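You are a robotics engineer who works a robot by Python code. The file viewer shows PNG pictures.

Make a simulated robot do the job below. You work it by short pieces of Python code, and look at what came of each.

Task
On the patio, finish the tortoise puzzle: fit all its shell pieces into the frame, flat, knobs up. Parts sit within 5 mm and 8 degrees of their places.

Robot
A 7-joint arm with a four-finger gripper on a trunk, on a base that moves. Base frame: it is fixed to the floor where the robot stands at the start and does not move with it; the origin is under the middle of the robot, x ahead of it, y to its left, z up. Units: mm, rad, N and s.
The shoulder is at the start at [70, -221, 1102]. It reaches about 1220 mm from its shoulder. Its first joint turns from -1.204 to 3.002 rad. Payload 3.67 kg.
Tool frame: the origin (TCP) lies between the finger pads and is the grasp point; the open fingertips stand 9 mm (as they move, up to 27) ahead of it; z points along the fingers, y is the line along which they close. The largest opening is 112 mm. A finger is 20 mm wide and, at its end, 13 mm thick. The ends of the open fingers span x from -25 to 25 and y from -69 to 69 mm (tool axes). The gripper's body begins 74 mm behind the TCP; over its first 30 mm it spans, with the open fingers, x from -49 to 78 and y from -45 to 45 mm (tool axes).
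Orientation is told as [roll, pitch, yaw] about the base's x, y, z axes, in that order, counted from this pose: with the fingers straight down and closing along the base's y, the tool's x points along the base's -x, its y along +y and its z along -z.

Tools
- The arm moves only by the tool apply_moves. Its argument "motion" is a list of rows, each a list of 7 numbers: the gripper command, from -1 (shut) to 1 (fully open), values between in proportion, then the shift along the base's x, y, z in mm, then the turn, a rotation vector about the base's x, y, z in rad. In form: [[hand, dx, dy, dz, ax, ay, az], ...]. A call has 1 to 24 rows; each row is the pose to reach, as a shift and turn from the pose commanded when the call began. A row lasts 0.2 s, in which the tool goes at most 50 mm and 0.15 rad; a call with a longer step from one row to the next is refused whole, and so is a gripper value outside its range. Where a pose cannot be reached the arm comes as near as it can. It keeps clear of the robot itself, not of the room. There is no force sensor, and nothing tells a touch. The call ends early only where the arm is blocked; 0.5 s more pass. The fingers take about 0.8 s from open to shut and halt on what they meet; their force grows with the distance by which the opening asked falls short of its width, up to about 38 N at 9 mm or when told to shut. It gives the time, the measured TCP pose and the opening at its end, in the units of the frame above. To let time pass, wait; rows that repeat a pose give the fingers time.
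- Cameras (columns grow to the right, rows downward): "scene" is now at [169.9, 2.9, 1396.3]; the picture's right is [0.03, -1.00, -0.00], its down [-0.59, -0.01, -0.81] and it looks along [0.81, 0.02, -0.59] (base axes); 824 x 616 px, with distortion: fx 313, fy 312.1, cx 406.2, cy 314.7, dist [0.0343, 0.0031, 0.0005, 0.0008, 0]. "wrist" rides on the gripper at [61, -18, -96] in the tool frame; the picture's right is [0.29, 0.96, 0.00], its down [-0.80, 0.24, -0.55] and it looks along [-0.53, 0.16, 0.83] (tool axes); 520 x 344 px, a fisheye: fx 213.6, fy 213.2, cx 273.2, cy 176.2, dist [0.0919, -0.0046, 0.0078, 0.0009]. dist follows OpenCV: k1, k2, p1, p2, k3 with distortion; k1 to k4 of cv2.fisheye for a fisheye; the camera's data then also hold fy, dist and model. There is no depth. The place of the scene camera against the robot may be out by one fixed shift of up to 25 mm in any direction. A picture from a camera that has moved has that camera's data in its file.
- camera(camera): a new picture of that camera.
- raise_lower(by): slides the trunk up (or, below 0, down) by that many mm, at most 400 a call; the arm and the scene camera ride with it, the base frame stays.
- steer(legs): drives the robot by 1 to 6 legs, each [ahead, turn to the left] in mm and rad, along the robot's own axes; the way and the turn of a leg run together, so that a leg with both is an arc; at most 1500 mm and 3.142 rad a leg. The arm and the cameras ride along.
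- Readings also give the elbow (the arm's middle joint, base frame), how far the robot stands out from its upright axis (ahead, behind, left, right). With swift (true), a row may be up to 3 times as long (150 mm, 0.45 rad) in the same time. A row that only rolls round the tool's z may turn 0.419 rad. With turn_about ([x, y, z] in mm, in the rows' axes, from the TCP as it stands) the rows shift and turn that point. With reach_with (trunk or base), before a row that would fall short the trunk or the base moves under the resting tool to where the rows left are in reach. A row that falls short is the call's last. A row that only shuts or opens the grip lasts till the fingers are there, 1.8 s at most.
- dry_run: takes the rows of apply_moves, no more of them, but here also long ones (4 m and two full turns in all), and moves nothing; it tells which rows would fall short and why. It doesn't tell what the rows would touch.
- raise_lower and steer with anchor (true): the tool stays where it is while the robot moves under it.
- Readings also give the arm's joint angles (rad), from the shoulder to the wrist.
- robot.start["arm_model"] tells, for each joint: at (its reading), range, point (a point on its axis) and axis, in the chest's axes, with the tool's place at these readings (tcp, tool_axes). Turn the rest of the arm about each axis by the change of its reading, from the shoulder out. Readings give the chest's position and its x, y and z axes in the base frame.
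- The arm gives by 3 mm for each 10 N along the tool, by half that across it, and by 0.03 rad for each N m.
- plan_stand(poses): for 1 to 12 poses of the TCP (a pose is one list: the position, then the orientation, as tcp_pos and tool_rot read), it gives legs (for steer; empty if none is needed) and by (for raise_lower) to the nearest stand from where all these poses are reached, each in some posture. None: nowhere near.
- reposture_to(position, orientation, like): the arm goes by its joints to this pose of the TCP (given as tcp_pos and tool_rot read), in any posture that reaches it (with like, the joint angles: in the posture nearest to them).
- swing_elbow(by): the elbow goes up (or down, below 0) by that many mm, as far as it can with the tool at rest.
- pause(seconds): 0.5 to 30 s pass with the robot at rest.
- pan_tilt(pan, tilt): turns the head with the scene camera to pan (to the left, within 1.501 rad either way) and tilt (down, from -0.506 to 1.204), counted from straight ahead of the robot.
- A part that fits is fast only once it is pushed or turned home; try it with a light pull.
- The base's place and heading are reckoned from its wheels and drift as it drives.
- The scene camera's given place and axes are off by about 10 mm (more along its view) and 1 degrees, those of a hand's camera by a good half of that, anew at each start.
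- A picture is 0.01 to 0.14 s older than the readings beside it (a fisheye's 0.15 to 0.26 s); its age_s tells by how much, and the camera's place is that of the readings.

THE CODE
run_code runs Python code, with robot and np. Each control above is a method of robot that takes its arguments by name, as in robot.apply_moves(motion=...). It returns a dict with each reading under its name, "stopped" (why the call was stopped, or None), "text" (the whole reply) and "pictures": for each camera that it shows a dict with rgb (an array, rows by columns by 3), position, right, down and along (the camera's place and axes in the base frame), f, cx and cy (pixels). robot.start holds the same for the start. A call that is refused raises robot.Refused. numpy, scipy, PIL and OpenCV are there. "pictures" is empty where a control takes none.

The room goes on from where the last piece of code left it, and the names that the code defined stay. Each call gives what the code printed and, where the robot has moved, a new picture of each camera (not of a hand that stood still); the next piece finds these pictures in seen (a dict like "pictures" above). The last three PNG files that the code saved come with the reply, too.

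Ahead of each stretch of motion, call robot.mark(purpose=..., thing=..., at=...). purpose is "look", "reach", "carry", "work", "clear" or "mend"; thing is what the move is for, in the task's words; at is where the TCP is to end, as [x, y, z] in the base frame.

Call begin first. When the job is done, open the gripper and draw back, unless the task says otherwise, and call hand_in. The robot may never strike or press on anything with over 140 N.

Request:
begin()

```text
The code runs in /workdir/runs/start0.
t: 0.0
tcp_pos: [519.8, 135.4, 998.6]
tool_rot: [0.001, 0.0, -0.001]
gripper_width: 112.1
joint angles: [2.693, -0.101, 0.745, 2.039, -0.347, -0.731, 0.983]
elbow: [318.6, -140.3, 1555.5]
trunk travel left (down, up): [-550.0, 290.0]
robot x, y, heading: [-0.7, 0.0, -0.003]
stands out: [587.0, 280.0, 300.0, 300.0]
chest position: [0.3, -0.6, 1103.6]
chest axes: [[1.0, 0.0, -0.0001], [0.0, 1.0, 0.0001], [0.0001, -0.0001, 1.0]]
head pan, tilt: [0.026, 0.632]
at 0 s; pictures: scene, wrist
```

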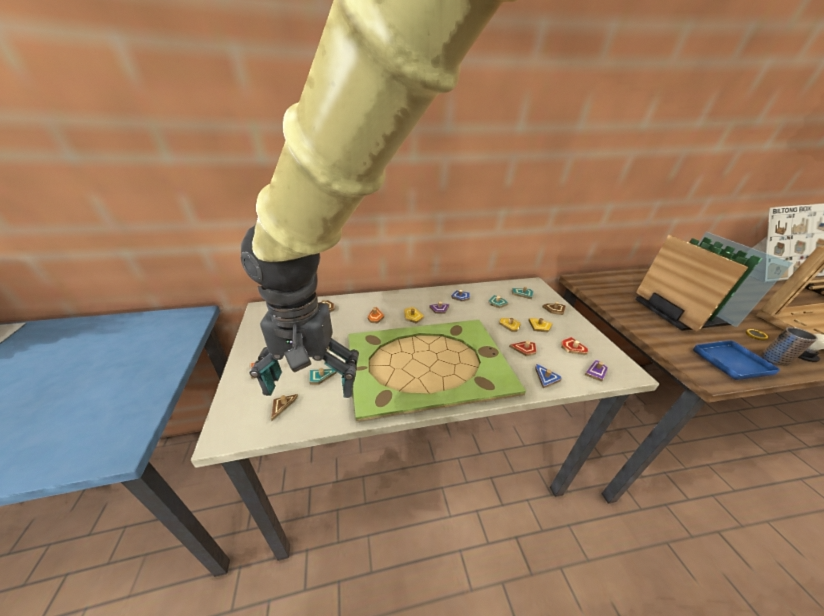

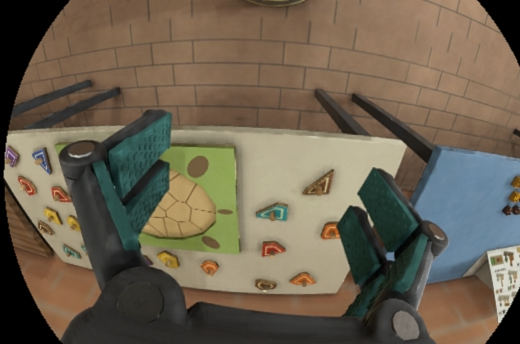

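```python
import cv2, json
from PIL import Image
s=robot.start
for k,v in s.items():
    if k!='pictures': print(k, v)
for c,p in s['pictures'].items():
    print(c,{k:v for k,v in p.items() if k!='rgb'})
im=s['pictures']['scene']['rgb']
Image.fromarray(im[260:480,180:680]).resize((2000,880),Image.LANCZOS).save('a.png')
im=s['pictures']['wrist']['rgb']
Image.fromarray(im).resize((1560,1032),Image.LANCZOS).save('b.png')
```

```text
stopped None
text t: 0.0
tcp_pos: [519.8, 135.4, 998.6]
tool_rot: [0.001, 0.0, -0.001]
gripper_width: 112.1
joint angles: [2.693, -0.101, 0.745, 2.039, -0.347, -0.731, 0.983]
elbow: [318.6, -140.3, 1555.5]
trunk travel left (down, up): [-550.0, 290.0]
robot x, y, heading: [-0.7, 0.0, -0.003]
stands out: [587.0, 280.0, 300.0, 300.0]
chest position: [0.3, -0.6, 1103.6]
chest axes: [[1.0, 0.0, -0.0001], [0.0, 1.0, 0.0001], [0.0001, -0.0001, 1.0]]
head pan, tilt: [0.026, 0.632]
t 0.0
tcp_pos [519.8, 135.4, 998.6]
tool_rot [0.001, 0.0, -0.001]
gripper_width 112.1
joint angles [2.693, -0.101, 0.745, 2.039, -0.347, -0.731, 0.983]
elbow [318.6, -140.3, 1555.5]
trunk travel left (down, up) [-550.0, 290.0]
robot x, y, heading [-0.7, 0.0, -0.003]
stands out [587.0, 280.0, 300.0, 300.0]
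chest position [0.3, -0.6, 1103.6]
chest axes [[1.0, 0.0, -0.0001], [0.0, 1.0, 0.0001], [0.0001, -0.0001, 1.0]]
head pan, tilt [0.026, 0.632]
arm_model {'at': [2.69252, -0.10175, 0.74491, 2.03802, -0.34662, -0.73147, 0.98332], 'range': [[-1.15192, 2.96706], [-0.40143, 2.56563], [-2.56563, 2.56563], [0.03491, 2.51327], [-2.86234, 2.86234], [-2.00713, 2.00713], [-3.00197, 3.00197]], 'point': [[69.8, -136.0, -0.9], [69.8, -221.4, -0.9], [137.2, -205.5, 138.9], [317.5, -143.8, 451.2], [398.8, -43.9, 359.9], [519.6, 137.6, 117.0], [519.7, 137.6, 62.0]], 'axis': [[0.0, -1.0, 0.0001], [0.9009, 0.0, -0.434], [0.4318, 0.1018, 0.8962], [-0.6432, 0.7314, 0.2268], [0.3701, 0.5562, -0.7441], [0.8327, -0.5538, 0.0002], [0.0003, 0.0, -1.0]], 'slides': [False, False, False, False, False, False, False], 'tcp': [519.7, 137.6, -104.5], 'tool_axes': [[-1.0, -0.0006, -0.0003], [-0.0006, 1.0, 0.0], [0.0003, 0.0, -1.0]]}
scene {'position': array([ 169.9,    2.9, 1396.3]), 'right': array([ 2.530e-02, -9.997e-01, -1.000e-04]), 'down': array([-0.5902, -0.0149, -0.8071]), 'along': array([ 0.8069,  0.0205, -0.5904]), 'f': 313.0, 'cx': 406.2, 'cy': 314.7, 'fy': 312.1, 'dist': array([0.0343, 0.0031, 0.0005, 0.0008, 0.    ]), 'model': 'radial', 'age_s': 0.039}
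wrist {'position': array([ 459.6,  119.1, 1094.5]), 'right': array([-2.882e-01,  9.575e-01, -1.000e-04]), 'down': array([0.7972, 0.2401, 0.554 ]), 'along': array([ 0.5305,  0.1596, -0.8326]), 'f': 213.6, 'cx': 273.2, 'cy': 176.2, 'fy': 213.2, 'dist': array([ 0.0919, -0.0046,  0.0078,  0.0009]), 'model': 'fisheye', 'age_s': 0.185}
at 0 s; pictures: a.png, b.png
```

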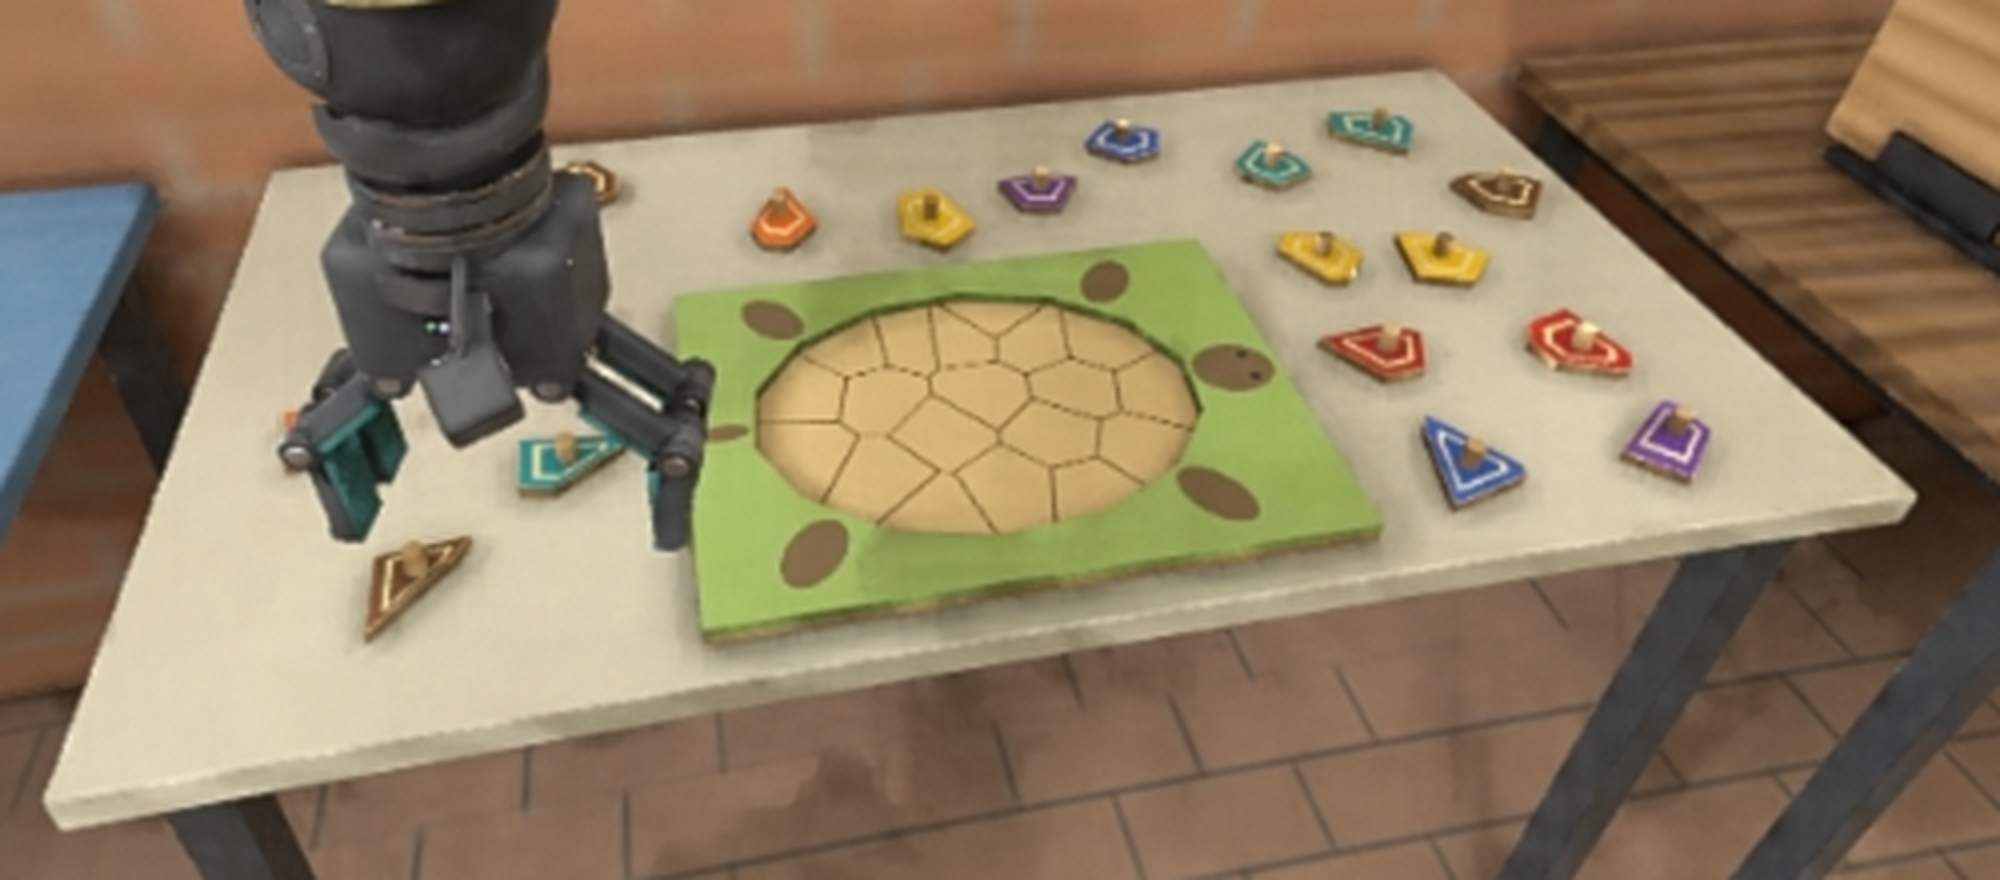

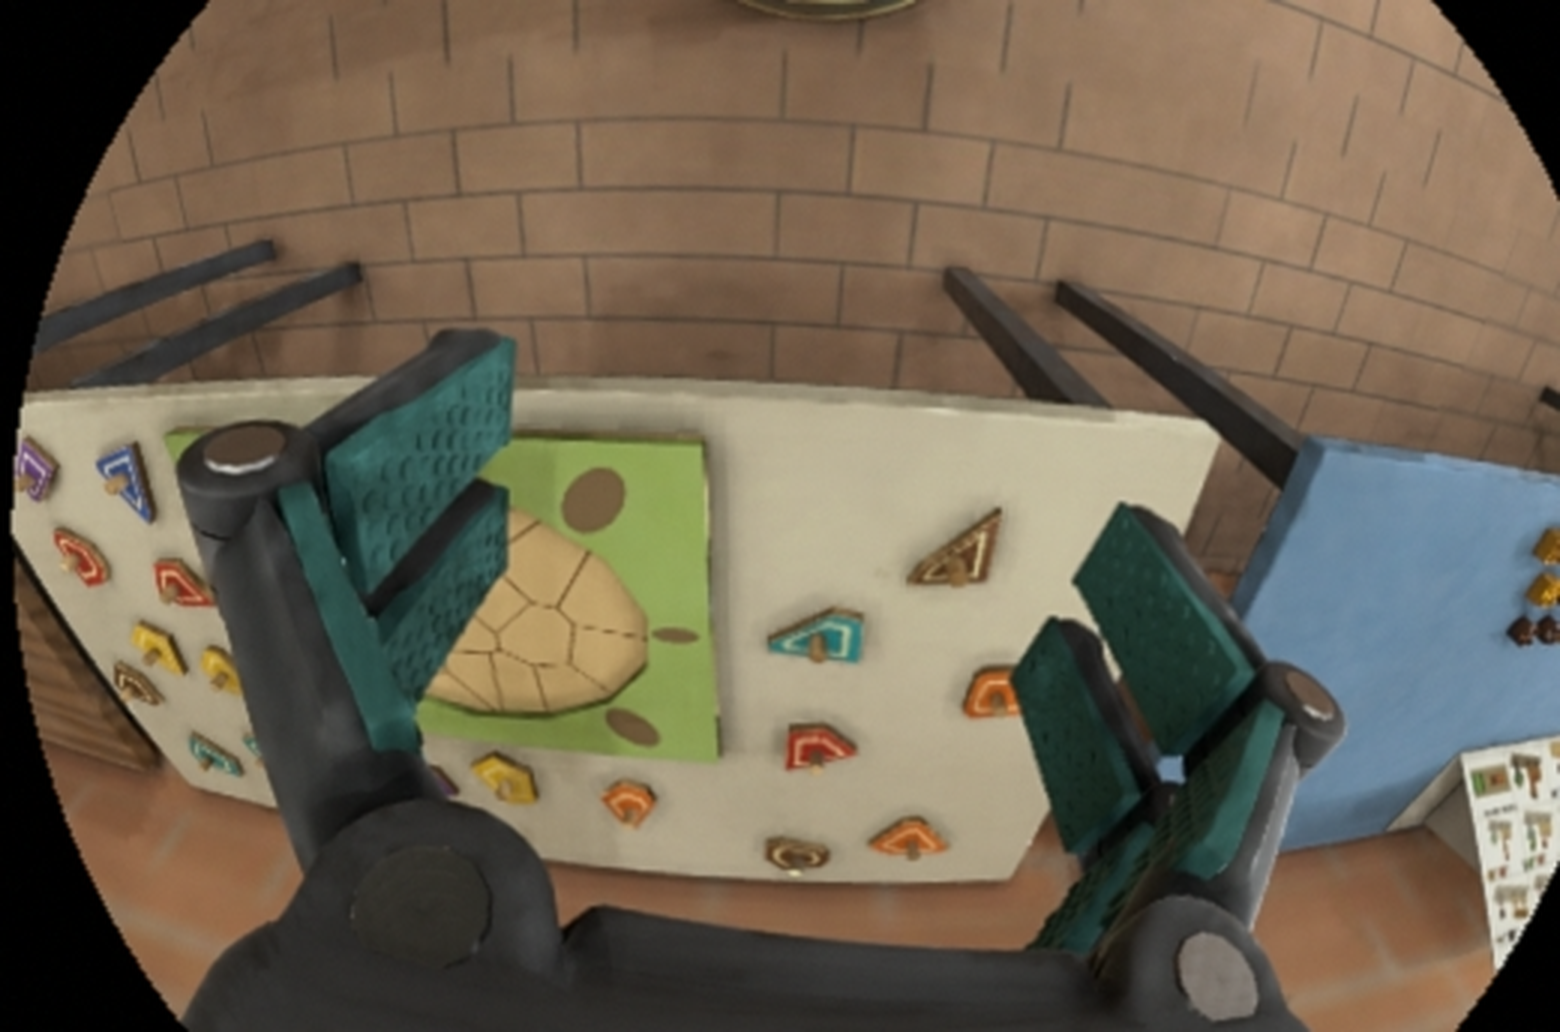

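```python
lib = r'''
import numpy as np, cv2, pickle
from PIL import Image
from scipy.spatial.transform import Rotation as Rot
from scipy.optimize import least_squares
def camR(p): 
    R=np.array([p['right'],p['down'],p['along']],float)
    u,_,vt=np.linalg.svd(R); return u@vt
def proj(p,X):
    X=np.asarray(X,float); sh=X.shape[:-1]
    c=(X.reshape(-1,3)-p['position'])@camR(p).T
    d=p['dist']
    if p['model']=='fisheye':
        r=np.hypot(c[:,0],c[:,1]); th=np.arctan2(r,c[:,2])
        t2=th*th
        td=th*(1+t2*(d[0]+t2*(d[1]+t2*(d[2]+t2*d[3]))))
        k=td/np.maximum(r,1e-9)
        x=c[:,0]*k;y=c[:,1]*k
    else:
        z=np.maximum(c[:,2],1e-3)
        a=c[:,0]/z;b=c[:,1]/z;r2=a*a+b*b
        k=1+d[0]*r2+d[1]*r2**2+d[4]*r2**3
        x=a*k+2*d[2]*a*b+d[3]*(r2+2*a*a); y=b*k+d[2]*(r2+2*b*b)+2*d[3]*a*b
    return np.stack([p['f']*x+p['cx'],p['fy']*y+p['cy']],-1).reshape(sh+(2,))
def rays(p,uv):
    uv=np.asarray(uv,float).reshape(-1,2)
    x=(uv[:,0]-p['cx'])/p['f'];y=(uv[:,1]-p['cy'])/p['fy'];d=p['dist']
    if p['model']=='fisheye':
        td=np.hypot(x,y);th=td.copy()
        for i in range(15):
            t2=th*th
            f=th*(1+t2*(d[0]+t2*(d[1]+t2*(d[2]+t2*d[3]))))-td
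            g=1+t2*(3*d[0]+t2*(5*d[1]+t2*(7*d[2]+t2*9*d[3])))
            th-=f/g
        k=np.sin(th)/np.maximum(td,1e-9)
        c=np.stack([x*k,y*k,np.cos(th)],-1)
    else:
        a=x.copy();b=y.copy()
        for i in range(30):
            r2=a*a+b*b;k=1+d[0]*r2+d[1]*r2**2+d[4]*r2**3
            a2=(x-2*d[2]*a*b-d[3]*(r2+2*a*a))/k;b=(y-d[2]*(r2+2*b*b)-2*d[3]*a*b)/k;a=a2
        c=np.stack([a,b,np.ones_like(a)],-1);c/=np.linalg.norm(c,axis=1)[:,None]
    return c@camR(p)
def onz(p,uv,z):
    r=rays(p,uv);t=(z-p['position'][2])/r[:,2]
    return p['position']+r*t[:,None]
def tri(obs):
    A=np.zeros((3,3));b=np.zeros(3);L=[]
    for p,uv in obs:
        r=rays(p,uv)[0];M=np.eye(3)-np.outer(r,r);A+=M;b+=M@p['position'];L.append((M,p['position']))
    X=np.linalg.solve(A,b)
    return X,[np.linalg.norm(M@(X-o)) for M,o in L]
def ortho(p,z,x0,x1,y0,y1,s,interp=cv2.INTER_CUBIC):
    # up=+x, left=+y ; s px per mm
    xs=x1-(np.arange(int((x1-x0)*s)))/s; ys=y1-(np.arange(int((y1-y0)*s)))/s
    Y,X=np.meshgrid(ys,xs)
    uv=proj(p,np.stack([X,Y,np.full_like(X,z)],-1)).astype(np.float32)
    return cv2.remap(p['rgb'],uv[...,0],uv[...,1],interp)
def grid(im,x0,x1,y0,y1,s,step=50):
    im=im.copy()
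    for x in np.arange(np.ceil(x0/step)*step,x1,step):
        r=int(round((x1-x)*s));cv2.line(im,(0,r),(12,r),(255,0,255),1);cv2.putText(im,str(int(x)),(14,r+4),0,0.45,(255,0,255),1)
    for y in np.arange(np.ceil(y0/step)*step,y1,step):
        c=int(round((y1-y)*s));cv2.line(im,(c,0),(c,12),(255,0,255),1);cv2.putText(im,str(int(y)),(c-15,26),0,0.45,(255,0,255),1)
    return im
def save(im,n): Image.fromarray(np.ascontiguousarray(im)).save(n)
R0=np.diag([-1.,1.,-1.])
def toolR(rpy): return Rot.from_euler('xyz',rpy).as_matrix()@R0
'''
open('lib.py','w').write(lib); exec(lib)
S0=s['pictures']['scene'];W0=s['pictures']['wrist']
def a2s(x,y): return ((x+.5)/4-.5+180,(y+.5)/4-.5+260)
def b2w(x,y): return ((x+.5)/3-.5,(y+.5)/3-.5)
pairs={'frameNL':((703,630),(702,443)),'frameFL':((676,297),(718,760)),'tableNL':((47,797),(1218,432)),'tableFL':((272,172),(1010,880)),
'brown tip1':((367,636),(1000,512)),'brown tip2':((470,538),(908,583)),'foot':((814,553),(594,499)),'foot2':((772,320),(632,727))}
for k,(a,b) in pairs.items():
    print(k,tri([(S0,a2s(*a)),(W0,b2w(*b))]))
```

```text
frameNL (array([578.23297602, 111.80088552, 843.70123479]), [np.float64(13.128281203130696), np.float64(13.128281203130506)])
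frameFL (array([761.22573132, 155.3648263 , 890.59987144]), [np.float64(10.750682724341248), np.float64(10.750682724341255)])
tableNL (array([558.29951849, 503.7095022 , 666.20648221]), [np.float64(19.550484681421796), np.float64(19.550484681421867)])
tableFL (array([1318.00664869,  717.67273312,  620.92521117]), [np.float64(18.240036726369663), np.float64(18.240036726369784)])
brown tip1 (array([676.98672369, 356.3412937 , 667.60474024]), [np.float64(20.356174314797045), np.float64(20.35617431479712)])
brown tip2 (array([601.41853366, 221.28903297, 880.40309137]), [np.float64(20.165509592014445), np.float64(20.165509592014498)])
foot (array([624.24872758,  63.32100424, 844.00929359]), [np.float64(7.701070765659565), np.float64(7.701070765659262)])
foot2 (array([768.466568  , 101.22938132, 871.19533349]), [np.float64(6.028452949079161), np.float64(6.028452949078974)])
at 0 s; pictures: none, as the robot has not moved
```

```python
im=S0['rgb']
save(np.array(Image.fromarray(im[200:600,140:680]).resize((1620,1200),Image.LANCZOS)),'a.png')
pairs={'frameNL':((703,630),(702,443),10),'frameFL':((676,297),(718,760),10),'tableNL':((47,797),(1218,432),0),'tableFL':((272,172),(1010,880),0),
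'frameNR':((1380,522),(166,436),10),
'brown tip1':((367,636),(1000,512),6),'brown tip2':((470,538),(908,583),6),'foot':((814,553),(594,499),10),'foot2':((772,320),(632,727),10),'tail':((725,433),(675,635),10),
'teal':((519,490),(861,615),6),'blue':((1457,503),(133,448),6),'blue2':((1424,418),(148,520),6),'orange':((783,222),(629,800),6),'yel':((935,218),(505,778),6),'purple':((1668,445),(35,472),6)}
def mod(p,d,r):
    q=dict(p);R=Rot.from_rotvec(r).as_matrix();q['position']=p['position']+d
    for k in('right','down','along'):q[k]=R@p[k]
    return q
def res(v):
    S=mod(S0,v[1:4],v[4:7]);W=mod(W0,v[7:10],v[10:13]);o=[]
    for k,(a,b,h) in pairs.items():
        X=onz(W,b2w(*b),v[0]+h)
        o+=list((proj(S,X)[0]-a2s(*a))/1.0)
    return np.r_[o,v[1:4]/15,v[4:7]/0.012,v[7:10]/4,v[10:13]/0.007]
r=least_squares(res,np.r_[760,np.zeros(12)],x_scale=np.r_[10,[10]*3,[.01]*3,[10]*3,[.01]*3])
print(np.round(r.x,3),np.round(r.fun,1)); print(np.sqrt(np.diag(np.linalg.inv(r.jac.T@r.jac))))
```

```text
[ 7.25192e+02  7.59100e+00 -2.52530e+01 -5.73900e+00 -2.20000e-02
 -4.00000e-03  1.00000e-03 -5.40000e-01  1.79600e+00  4.08000e-01
  1.00000e-03  1.00000e-03 -2.00000e-03] [-0.3  0.4 -0.1  0.1  0.5  0.9  0.4 -0.8  0.8  0.5 -0.7 -0.9 -0.4 -0.6
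  0.2  0.3  0.7 -0.3  0.1 -0.3  0.3  0.4 -1.6 -0.4  1.3  0.4 -0.   0.9
 -0.1  0.7 -0.5 -1.3  0.5 -1.7 -0.4 -1.9 -0.4  0.1 -0.1  0.4  0.1  0.2
  0.1 -0.3]
[1.45811278e+01 1.08826769e+01 7.70663718e+00 1.11712796e+01
 6.40995655e-03 7.36415092e-03 6.45510315e-03 3.93206134e+00
 3.89391328e+00 3.93615350e+00 3.87164908e-03 5.54774142e-03
 6.09972328e-03]
at 0 s; pictures: a.png
```

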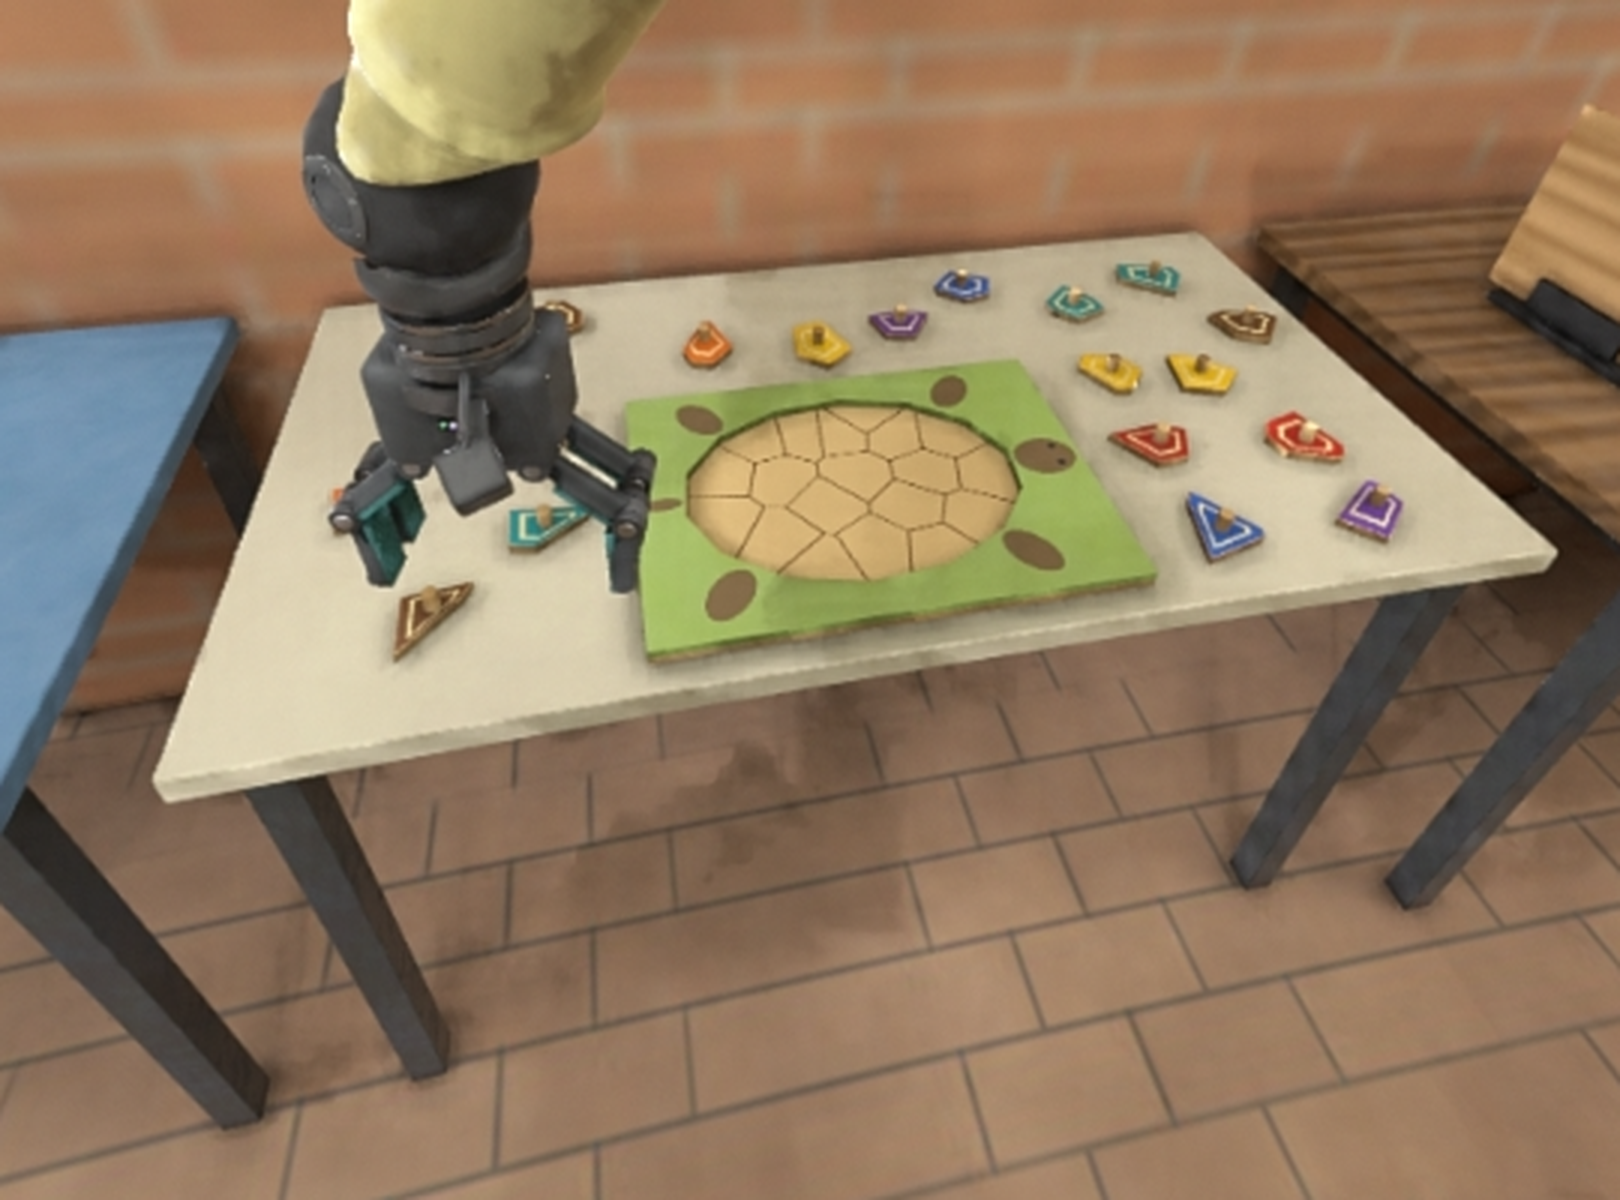

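```python
v=r.x; S0c=mod(S0,v[1:4],v[4:7]); W0c=mod(W0,v[7:10],v[10:13])
B=(540,1280,-760,540)
save(grid(ortho(S0c,v[0]+6,*B,1.4),*B,1.4),'a.png')
save(grid(ortho(W0c,v[0]+6,*B,1.4),*B,1.4),'b.png')
```

```text
at 0 s; pictures: a.png, b.png
```

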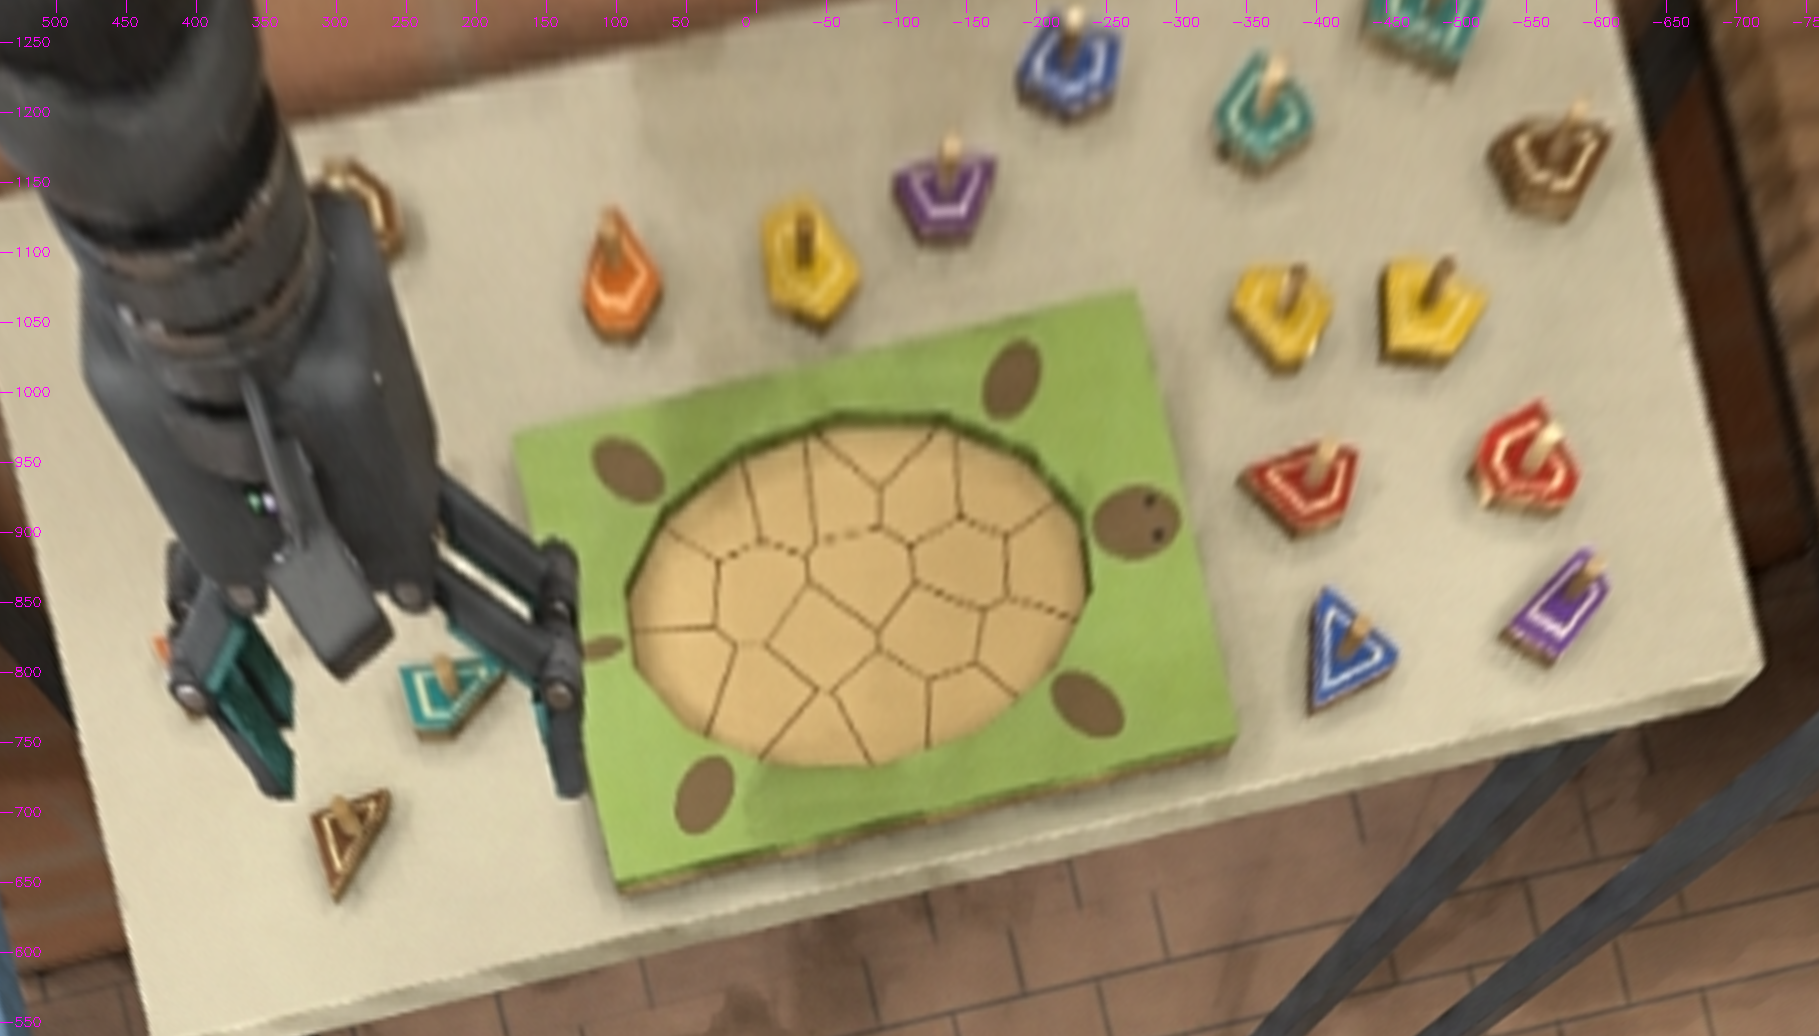

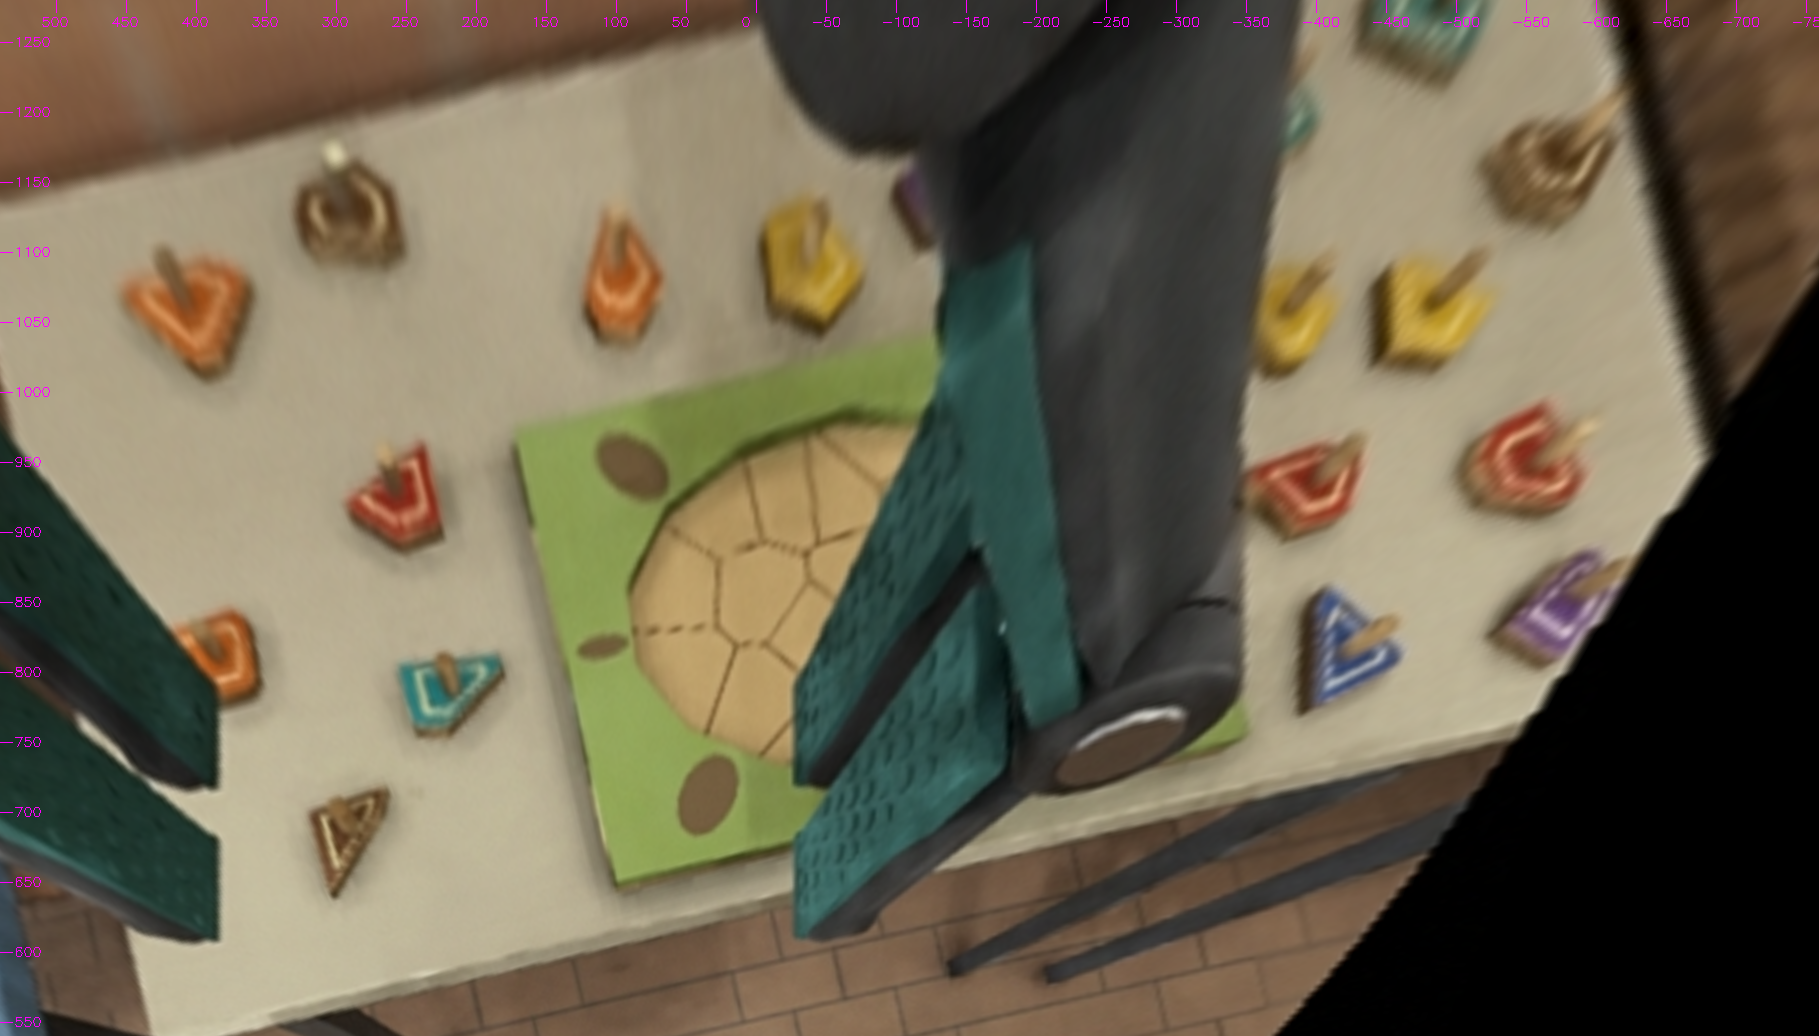

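```python
P0={1:(685,292),2:(785,222),3:(810,388),4:(920,255),5:(1058,402),6:(1128,290),7:(1078,97),8:(1093,-37),9:(1142,-135),10:(1232,-225),11:(1200,-362),12:(1272,-475),13:(1163,-568),14:(1057,-376),15:(1058,-482),16:(935,-393),17:(950,-550),18:(812,-420),19:(845,-575)}
poses=[[*P0[k],765,0,0,0] for k in (1,3,5,6,10,12,13,19,18)]+[[760,-50,765,0,0,0]]
r=robot.plan_stand(poses=poses);print(r['text'])
AM=s['arm_model']
def fk(q):
    T=np.eye(4);pts=[]
    for i in range(7):
        a=np.array(AM['axis'][i]);a/=np.linalg.norm(a);p=np.array(AM['point'][i])
        pts.append(T[:3,:3]@p+T[:3,3])
        R=Rot.from_rotvec(a*(q[i]-AM['at'][i])).as_matrix();M=np.eye(4);M[:3,:3]=R;M[:3,3]=p-R@p;T=T@M
    return T[:3,:3]@np.array(AM['tcp'])+T[:3,3],T[:3,:3]@np.array(AM['tool_axes']).T,pts
lo,hi=np.array(AM['range']).T
def ik(p,yaw,q0):
    Rt=toolR([0,0,yaw])
    def f(q):
        t,R,_=fk(q);return np.r_[t-p,300*Rot.from_matrix(R@Rt.T).as_rotvec(),2*(q-q0)]
    r=least_squares(f,np.clip(q0,lo+.02,hi-.02),bounds=(lo+.01,hi-.01));return r.x,np.linalg.norm(r.fun[:6])
for st in [(260,50,0.245),(280,20,0.245)]:
    c,sn=np.cos(st[2]),np.sin(st[2]);print(st)
    for k,p in list(P0.items())+[('a',(760,-50)),('b',(850,60)),('c',(880,-210))]:
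        d=np.array(p)-st[:2];l=np.array([c*d[0]+sn*d[1],-sn*d[0]+c*d[1],765-1103])
        q,e=ik(l,0,np.array(AM['at']));print(k,l[:2].round(),int(np.hypot(l[0]-70,l[1]+221)),q.round(2),round(e,1))
```

```text
legs: [[525.0, 0.0]]
by: 200.0
(260, 50, 0.245)
1 [471. 132.] 534 [ 2.44 -0.39  0.6   2.14 -0.52 -0.26  1.2 ] 0.0
2 [551.  40.] 547 [ 2.37 -0.24  0.42  2.11 -0.49 -0.28  0.94] 0.0
3 [616. 195.] 685 [ 2.27 -0.36  0.55  1.76 -0.43 -0.52  0.99] 0.0
4 [690.  39.] 672 [ 2.22 -0.12  0.42  1.79 -0.55 -0.52  0.84] 0.0
5 [860. 148.] 871 [ 1.96 -0.21  0.5   1.15 -0.5  -0.89  0.71] 0.0
6 [900.  22.] 865 [ 1.95 -0.05  0.46  1.17 -0.54 -0.89  0.59] 0.0
7 [ 805. -153.] 738 [ 2.13  0.19  0.34  1.61 -0.65 -0.67  0.56] 0.0
8 [ 787. -286.] 720 [ 2.17  0.37  0.25  1.66 -0.71 -0.66  0.44] 0.0
9 [ 811. -393.] 760 [ 2.15  0.5   0.23  1.54 -0.73 -0.74  0.28] 0.0
10 [ 876. -503.] 854 [ 2.02  0.59  0.3   1.22 -0.69 -0.91  0.05] 0.0
11 [ 812. -628.] 846 [ 2.09  0.76  0.23  1.25 -0.74 -0.91 -0.08] 0.0
12 [ 854. -755.] 948 [ 1.83  0.78  0.39  0.76 -0.63 -1.12 -0.36] 0.1
13 [ 726. -819.] 887 [ 2.11  0.98  0.19  1.08 -0.76 -1.   -0.36] 0.0
14 [ 670. -607.] 713 [ 2.39  0.81 -0.06  1.68 -0.86 -0.7   0.06] 0.0
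15 [ 645. -710.] 754 [ 2.43  0.94 -0.12  1.56 -0.86 -0.78 -0.11] 0.0
16 [ 547. -593.] 605 [ 2.59  0.77 -0.33  1.97 -0.92 -0.51  0.11] 0.0
17 [ 524. -749.] 696 [ 2.7   0.95 -0.47  1.73 -0.84 -0.66 -0.22] 0.0
18 [ 422. -590.] 509 [ 2.72  0.71 -0.6   2.19 -1.   -0.32  0.11] 0.0
19 [ 416. -748.] 630 [ 2.88  0.9  -0.76  1.9  -0.84 -0.53 -0.3 ] 0.0
a [ 461. -218.] 390 [ 2.42 -0.03 -0.01  2.45 -0.64  0.04  0.65] 0.0
b [ 575. -133.] 512 [ 2.36  0.    0.2   2.19 -0.65 -0.23  0.78] 0.0
c [ 538. -403.] 502 [ 2.46  0.43 -0.18  2.21 -0.92 -0.27  0.48] 0.0
(280, 20, 0.245)
1 [459. 166.] 548 [ 2.41 -0.39  0.67  2.1  -0.68 -0.31  1.39] 0.1
2 [539.  73.] 553 [ 2.38 -0.29  0.47  2.09 -0.45 -0.28  0.97] 0.0
3 [603. 228.] 697 [ 2.26 -0.39  0.59  1.72 -0.45 -0.54  1.06] 0.0
4 [678.  73.] 675 [ 2.23 -0.17  0.44  1.78 -0.52 -0.52  0.87] 0.0
5 [847. 182.] 875 [ 1.95 -0.25  0.51  1.13 -0.49 -0.9   0.74] 0.0
6 [888.  56.] 863 [ 1.96 -0.09  0.47  1.18 -0.53 -0.88  0.63] 0.0
7 [ 793. -119.] 730 [ 2.14  0.14  0.35  1.63 -0.63 -0.65  0.61] 0.0
8 [ 775. -252.] 705 [ 2.18  0.32  0.26  1.7  -0.71 -0.63  0.49] 0.0
9 [ 799. -359.] 741 [ 2.16  0.46  0.23  1.6  -0.73 -0.7   0.34] 0.0
10 [ 864. -469.] 831 [ 2.05  0.56  0.29  1.3  -0.7  -0.86  0.12] 0.0
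11 [ 800. -594.] 819 [ 2.13  0.74  0.2   1.35 -0.75 -0.86 -0.01] 0.0
12 [ 842. -721.] 919 [ 1.93  0.79  0.33  0.93 -0.67 -1.05 -0.28] 0.1
13 [ 714. -785.] 855 [ 2.19  0.97  0.12  1.21 -0.79 -0.95 -0.28] 0.0
14 [ 658. -573.] 684 [ 2.41  0.77 -0.08  1.76 -0.87 -0.65  0.13] 0.0
15 [ 633. -676.] 723 [ 2.47  0.9  -0.15  1.65 -0.87 -0.73 -0.05] 0.0
16 [ 535. -560.] 575 [ 2.58  0.72 -0.33  2.04 -0.94 -0.45  0.18] 0.0
17 [ 512. -715.] 663 [ 2.71  0.91 -0.49  1.82 -0.86 -0.61 -0.16] 0.0
18 [ 409. -556.] 476 [ 2.68  0.65 -0.59  2.27 -1.04 -0.23  0.2 ] 0.0
19 [ 404. -714.] 595 [ 2.88  0.86 -0.77  1.99 -0.88 -0.47 -0.23] 0.0
a [ 449. -184.] 380 [ 2.42 -0.1   0.06  2.48 -0.58  0.07  0.69] 0.0
b [563. -99.] 507 [ 2.37 -0.06  0.24  2.2  -0.61 -0.22  0.82] 0.0
c [ 526. -369.] 479 [ 2.44  0.35 -0.16  2.26 -0.89 -0.2   0.53] 0.0
at 0 s; pictures: scene, wrist
```

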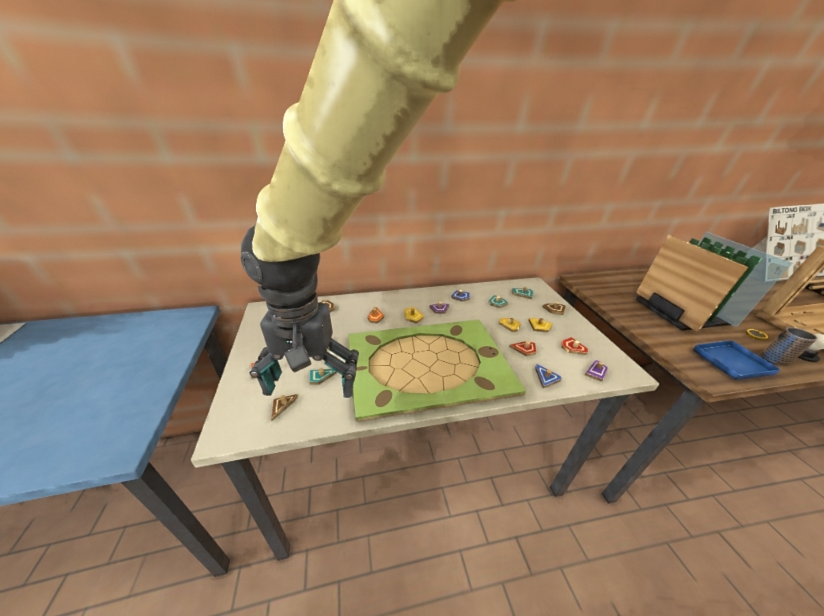

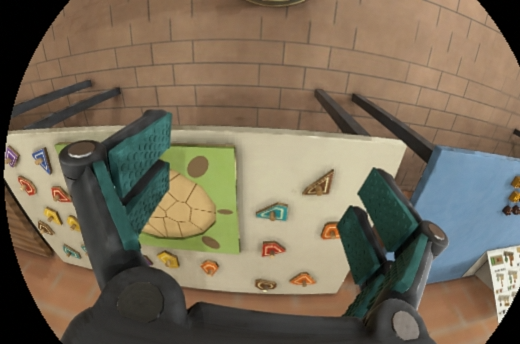

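```python
def a3(x,y): return ((x+.5)/3-.5+140,(y+.5)/3-.5+200)
floor=[((430,1076),(955,267)),((243,1124),(1066,282)),((1243,889),(358,263)),((1403,908),(271,240))]
tips=[((347,541),(496,197.6,989.6)),((670,548),(496,73,989.6))]
def res2(v):
    S=mod(S0,v[1:4],v[4:7]);W=mod(W0,v[7:10],v[10:13]);o=list(res(v))
    for a,b in floor: o+=list((proj(W,onz(S,a3(*a),0))[0]-b2w(*b))/0.8)
    for a,X in tips: o+=list((proj(S,np.array(X))-a2s(*a))/1.5)
    return np.array(o)
r=least_squares(res2,v,x_scale=np.r_[10,[10]*3,[.01]*3,[10]*3,[.01]*3]);v2=r.x
print(np.round(r.x,3),np.round(r.fun[-12:],1)); print(np.sqrt(np.diag(np.linalg.inv(r.jac.T@r.jac))).round(3))
S0d=mod(S0,v2[1:4],v2[4:7])
P1={k:onz(S0d,proj(S0c,np.array([*p,v[0]+6])),v2[0]+6)[0] for k,p in P0.items()}
print({k:p.round() for k,p in P1.items()})
print(onz(S0d,[a2s(47,797),a2s(1915,497),a2s(272,172),a2s(1437,70)],v2[0]).round())
```

```text
[ 7.20783e+02  3.67500e+00 -2.20420e+01 -7.82700e+00 -2.60000e-02
 -5.00000e-03 -1.00000e-03 -2.35700e+00  2.12300e+00 -2.01700e+00
  1.00000e-03  2.00000e-03 -2.00000e-03] [ 0.2  0.3  0.5 -0.3  0.1  0.1 -0.2  0.5  0.4  0.  -0.5  0.5]
[5.042e+00 5.272e+00 4.155e+00 4.690e+00 5.000e-03 6.000e-03 6.000e-03
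 2.899e+00 2.270e+00 3.009e+00 4.000e-03 5.000e-03 6.000e-03]
{1: array([684., 293., 727.]), 2: array([784., 223., 727.]), 3: array([809., 389., 727.]), 4: array([919., 256., 727.]), 5: array([1058.,  402.,  727.]), 6: array([1128.,  290.,  727.]), 7: array([1078.,   97.,  727.]), 8: array([1094.,  -38.,  727.]), 9: array([1143., -136.,  727.]), 10: array([1234., -227.,  727.]), 11: array([1202., -365.,  727.]), 12: array([1275., -479.,  727.]), 13: array([1166., -573.,  727.]), 14: array([1058., -379.,  727.]), 15: array([1060., -486.,  727.]), 16: array([ 936., -396.,  727.]), 17: array([ 951., -554.,  727.]), 18: array([ 812., -423.,  727.]), 19: array([ 845., -579.,  727.])}
[[ 538.  436.  721.]
 [ 807. -728.  721.]
 [1137.  578.  721.]
 [1415. -593.  721.]]
at 0 s; pictures: none, as the robot has not moved
```

```python
tcp0=np.array(s['tcp_pos'])
def loc(st,p):
    c,sn=np.cos(st[2]),np.sin(st[2]);d=np.array(p[:2])-st[:2];return np.array([c*d[0]+sn*d[1],-sn*d[0]+c*d[1]])
for st in [(285,14,0.1),(295,0,0)]:
  print(st)
  for k,p in [(k,P1[k]) for k in (1,3,5,6,12,13,19)]+[('s12',(755,-50)),('s10',(780,-155))]:
    l=loc(st,p)
    rows=[[0,*(np.r_[l,z]-tcp0),0,0,0] for z in (830,760)]
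    t=robot.dry_run(motion=rows)['text'];print(k,l.round(),t)
```

```text
(285, 14, 0.1)
1 [424. 238.] every row is in reach
3 [559. 321.] every row is in reach
5 [808. 309.] every row is in reach
6 [867. 191.] every row is in reach
12 [ 936. -590.] every row is in reach
13 [ 818. -672.] every row is in reach
19 [ 498. -646.] every row is in reach
s12 [ 461. -111.] every row is in reach
s10 [ 476. -218.] every row is in reach
(295, 0, 0)
1 [389. 293.] every row is in reach
3 [514. 389.] every row is in reach
5 [763. 402.] every row is in reach
6 [833. 290.] every row is in reach
12 [ 980. -479.] every row is in reach
13 [ 871. -573.] every row is in reach
19 [ 550. -579.] every row is in reach
s12 [460. -50.] every row is in reach
s10 [ 485. -155.] every row is in reach
at 0 s; pictures: scene, wrist
```

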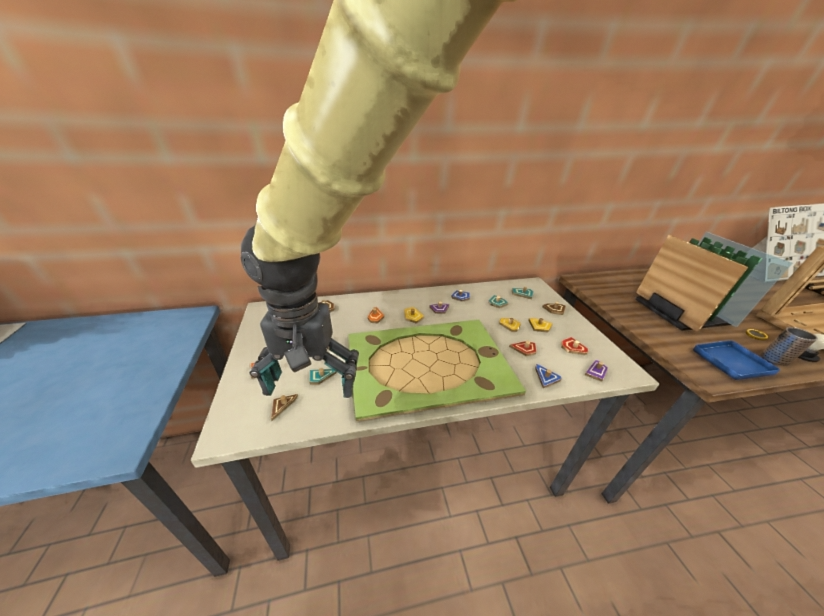

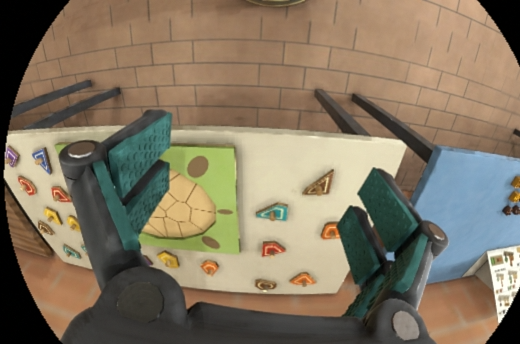

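```python
print(onz(S0d,[a3(415,1078),a3(446,1074),a3(224,1128),a3(262,1120),a3(1243,889)],0).round())
```

```text
[[ 578.  412.    0.]
 [ 583.  377.    0.]
 [ 531.  610.    0.]
 [ 539.  571.    0.]
 [ 828. -659.    0.]]
at 0 s; pictures: none, as the robot has not moved
```

```python
LOG=[]
def keep(r,tag):
    d={k:v for k,v in r.items() if k not in('text',)};d['tag']=tag;LOG.append(d);return d
def snap(tag,cams=('wrist','scene')):
    d={'tag':tag,'pictures':{}}
    for c in cams:
        r=robot.camera(camera=c)
        for k,v in r.items():
            if k not in('pictures','text'): d[k]=v
        d['pictures'].update(r['pictures']); d['text']=r['text']
    LOG.append(d);return d
keep(s,'start')
robot.mark(purpose='reach',thing='tortoise puzzle shell pieces',at=[789,200,999])
r=robot.steer(legs=[[285,0.1]]);print(r['text'])
d=snap('stand');print(d['text']);print(d.keys())
```

```text
t: 1.8
tcp_pos: [787.6, 196.0, 998.4]
tool_rot: [0.001, 0.003, 0.088]
gripper_width: 112.1
joint angles: [2.691, -0.101, 0.745, 2.037, -0.346, -0.733, 0.983]
elbow: [609.8, -103.1, 1551.6]
trunk travel left (down, up): [-550.0, 290.0]
robot x, y, heading: [276.7, 11.7, 0.087]
stands out: [590.0, 280.0, 300.0, 300.0]
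chest position: [280.9, 13.6, 1102.8]
chest axes: [[0.996, 0.089, -0.0018], [-0.089, 0.996, 0.0001], [0.0018, 0.0001, 1.0]]
head pan, tilt: [0.026, 0.632]
taken
dict_keys(['tag', 'pictures', 'stopped', 'taken', 'text'])
at 2 s; pictures: scene, wrist
```

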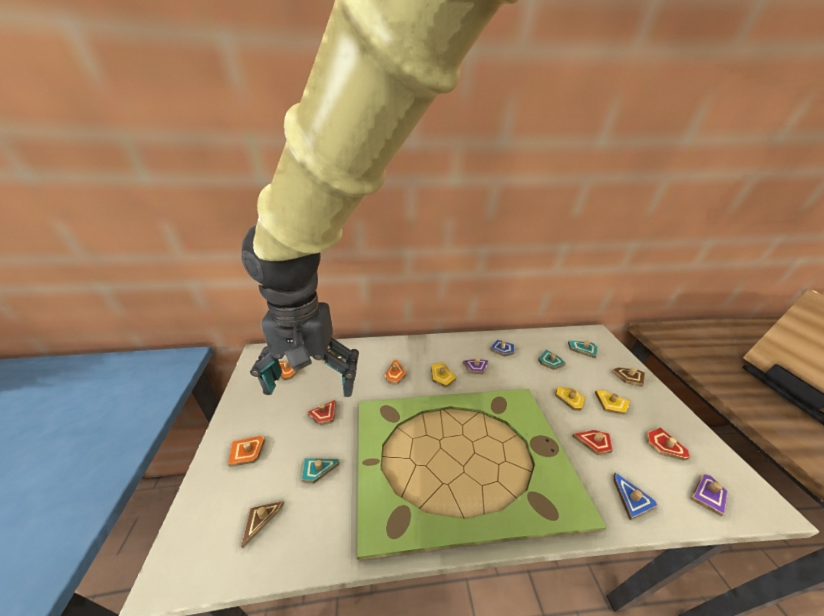

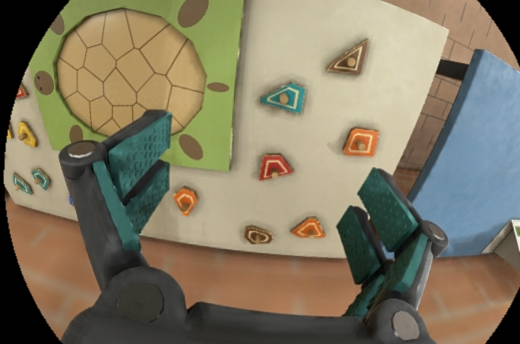

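```python
last=r
def pic(c,n=1):
    ps=[robot.camera(camera=c)['pictures'][c] for i in range(n)]
    p=dict(ps[-1]);p['rgb']=np.round(np.mean([q['rgb'].astype(np.float32) for q in ps],0)).astype(np.uint8);p['all']=ps if n>1 else None
    return p
S1=pic('scene',4);W1=pic('wrist',4)
for p in (S1,W1):
    print([ (q['position'],q['along']) for q in p['all']]);print(np.std(p['all'][0]['rgb'].astype(float)-p['all'][1]['rgb']))
print(d['pictures']['wrist']['position'],d['pictures']['wrist']['along'])
def hd(p):
    return np.arctan2(p['along'][1],p['along'][0])
def modS(p):
    Rz=Rot.from_rotvec([0,0,hd(p)-hd(S0)]).as_matrix();return mod(p,Rz@v2[1:4],Rz@v2[4:7])
S1c=modS(S1)
B=(600,1340,-680,500)
save(grid(ortho(S1c,731,*B,1.6),*B,1.6),'a.png')
save(grid(ortho(W1,731,*B,1.6),*B,1.6),'b.png')
```

```text
[(array([ 451.2,   30.6, 1396. ]), array([ 0.8009,  0.0922, -0.5917])), (array([ 451.2,   30.6, 1396. ]), array([ 0.8009,  0.0922, -0.5917])), (array([ 451.2,   30.6, 1396. ]), array([ 0.8009,  0.0922, -0.5917])), (array([ 451.2,   30.6, 1396. ]), array([ 0.8009,  0.0922, -0.5917]))]
1.1095189916690646
[(array([ 729.5,  172.7, 1092.9]), array([ 0.5108,  0.2057, -0.8347])), (array([ 729.5,  172.7, 1092.9]), array([ 0.5108,  0.2057, -0.8347])), (array([ 729.5,  172.7, 1092.9]), array([ 0.5108,  0.2057, -0.8347])), (array([ 729.5,  172.7, 1092.9]), array([ 0.5108,  0.2057, -0.8347]))]
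1.4646908575077227
[ 729.5  172.7 1092.9] [ 0.5108  0.2057 -0.8347]
at 2 s; pictures: a.png, b.png
```

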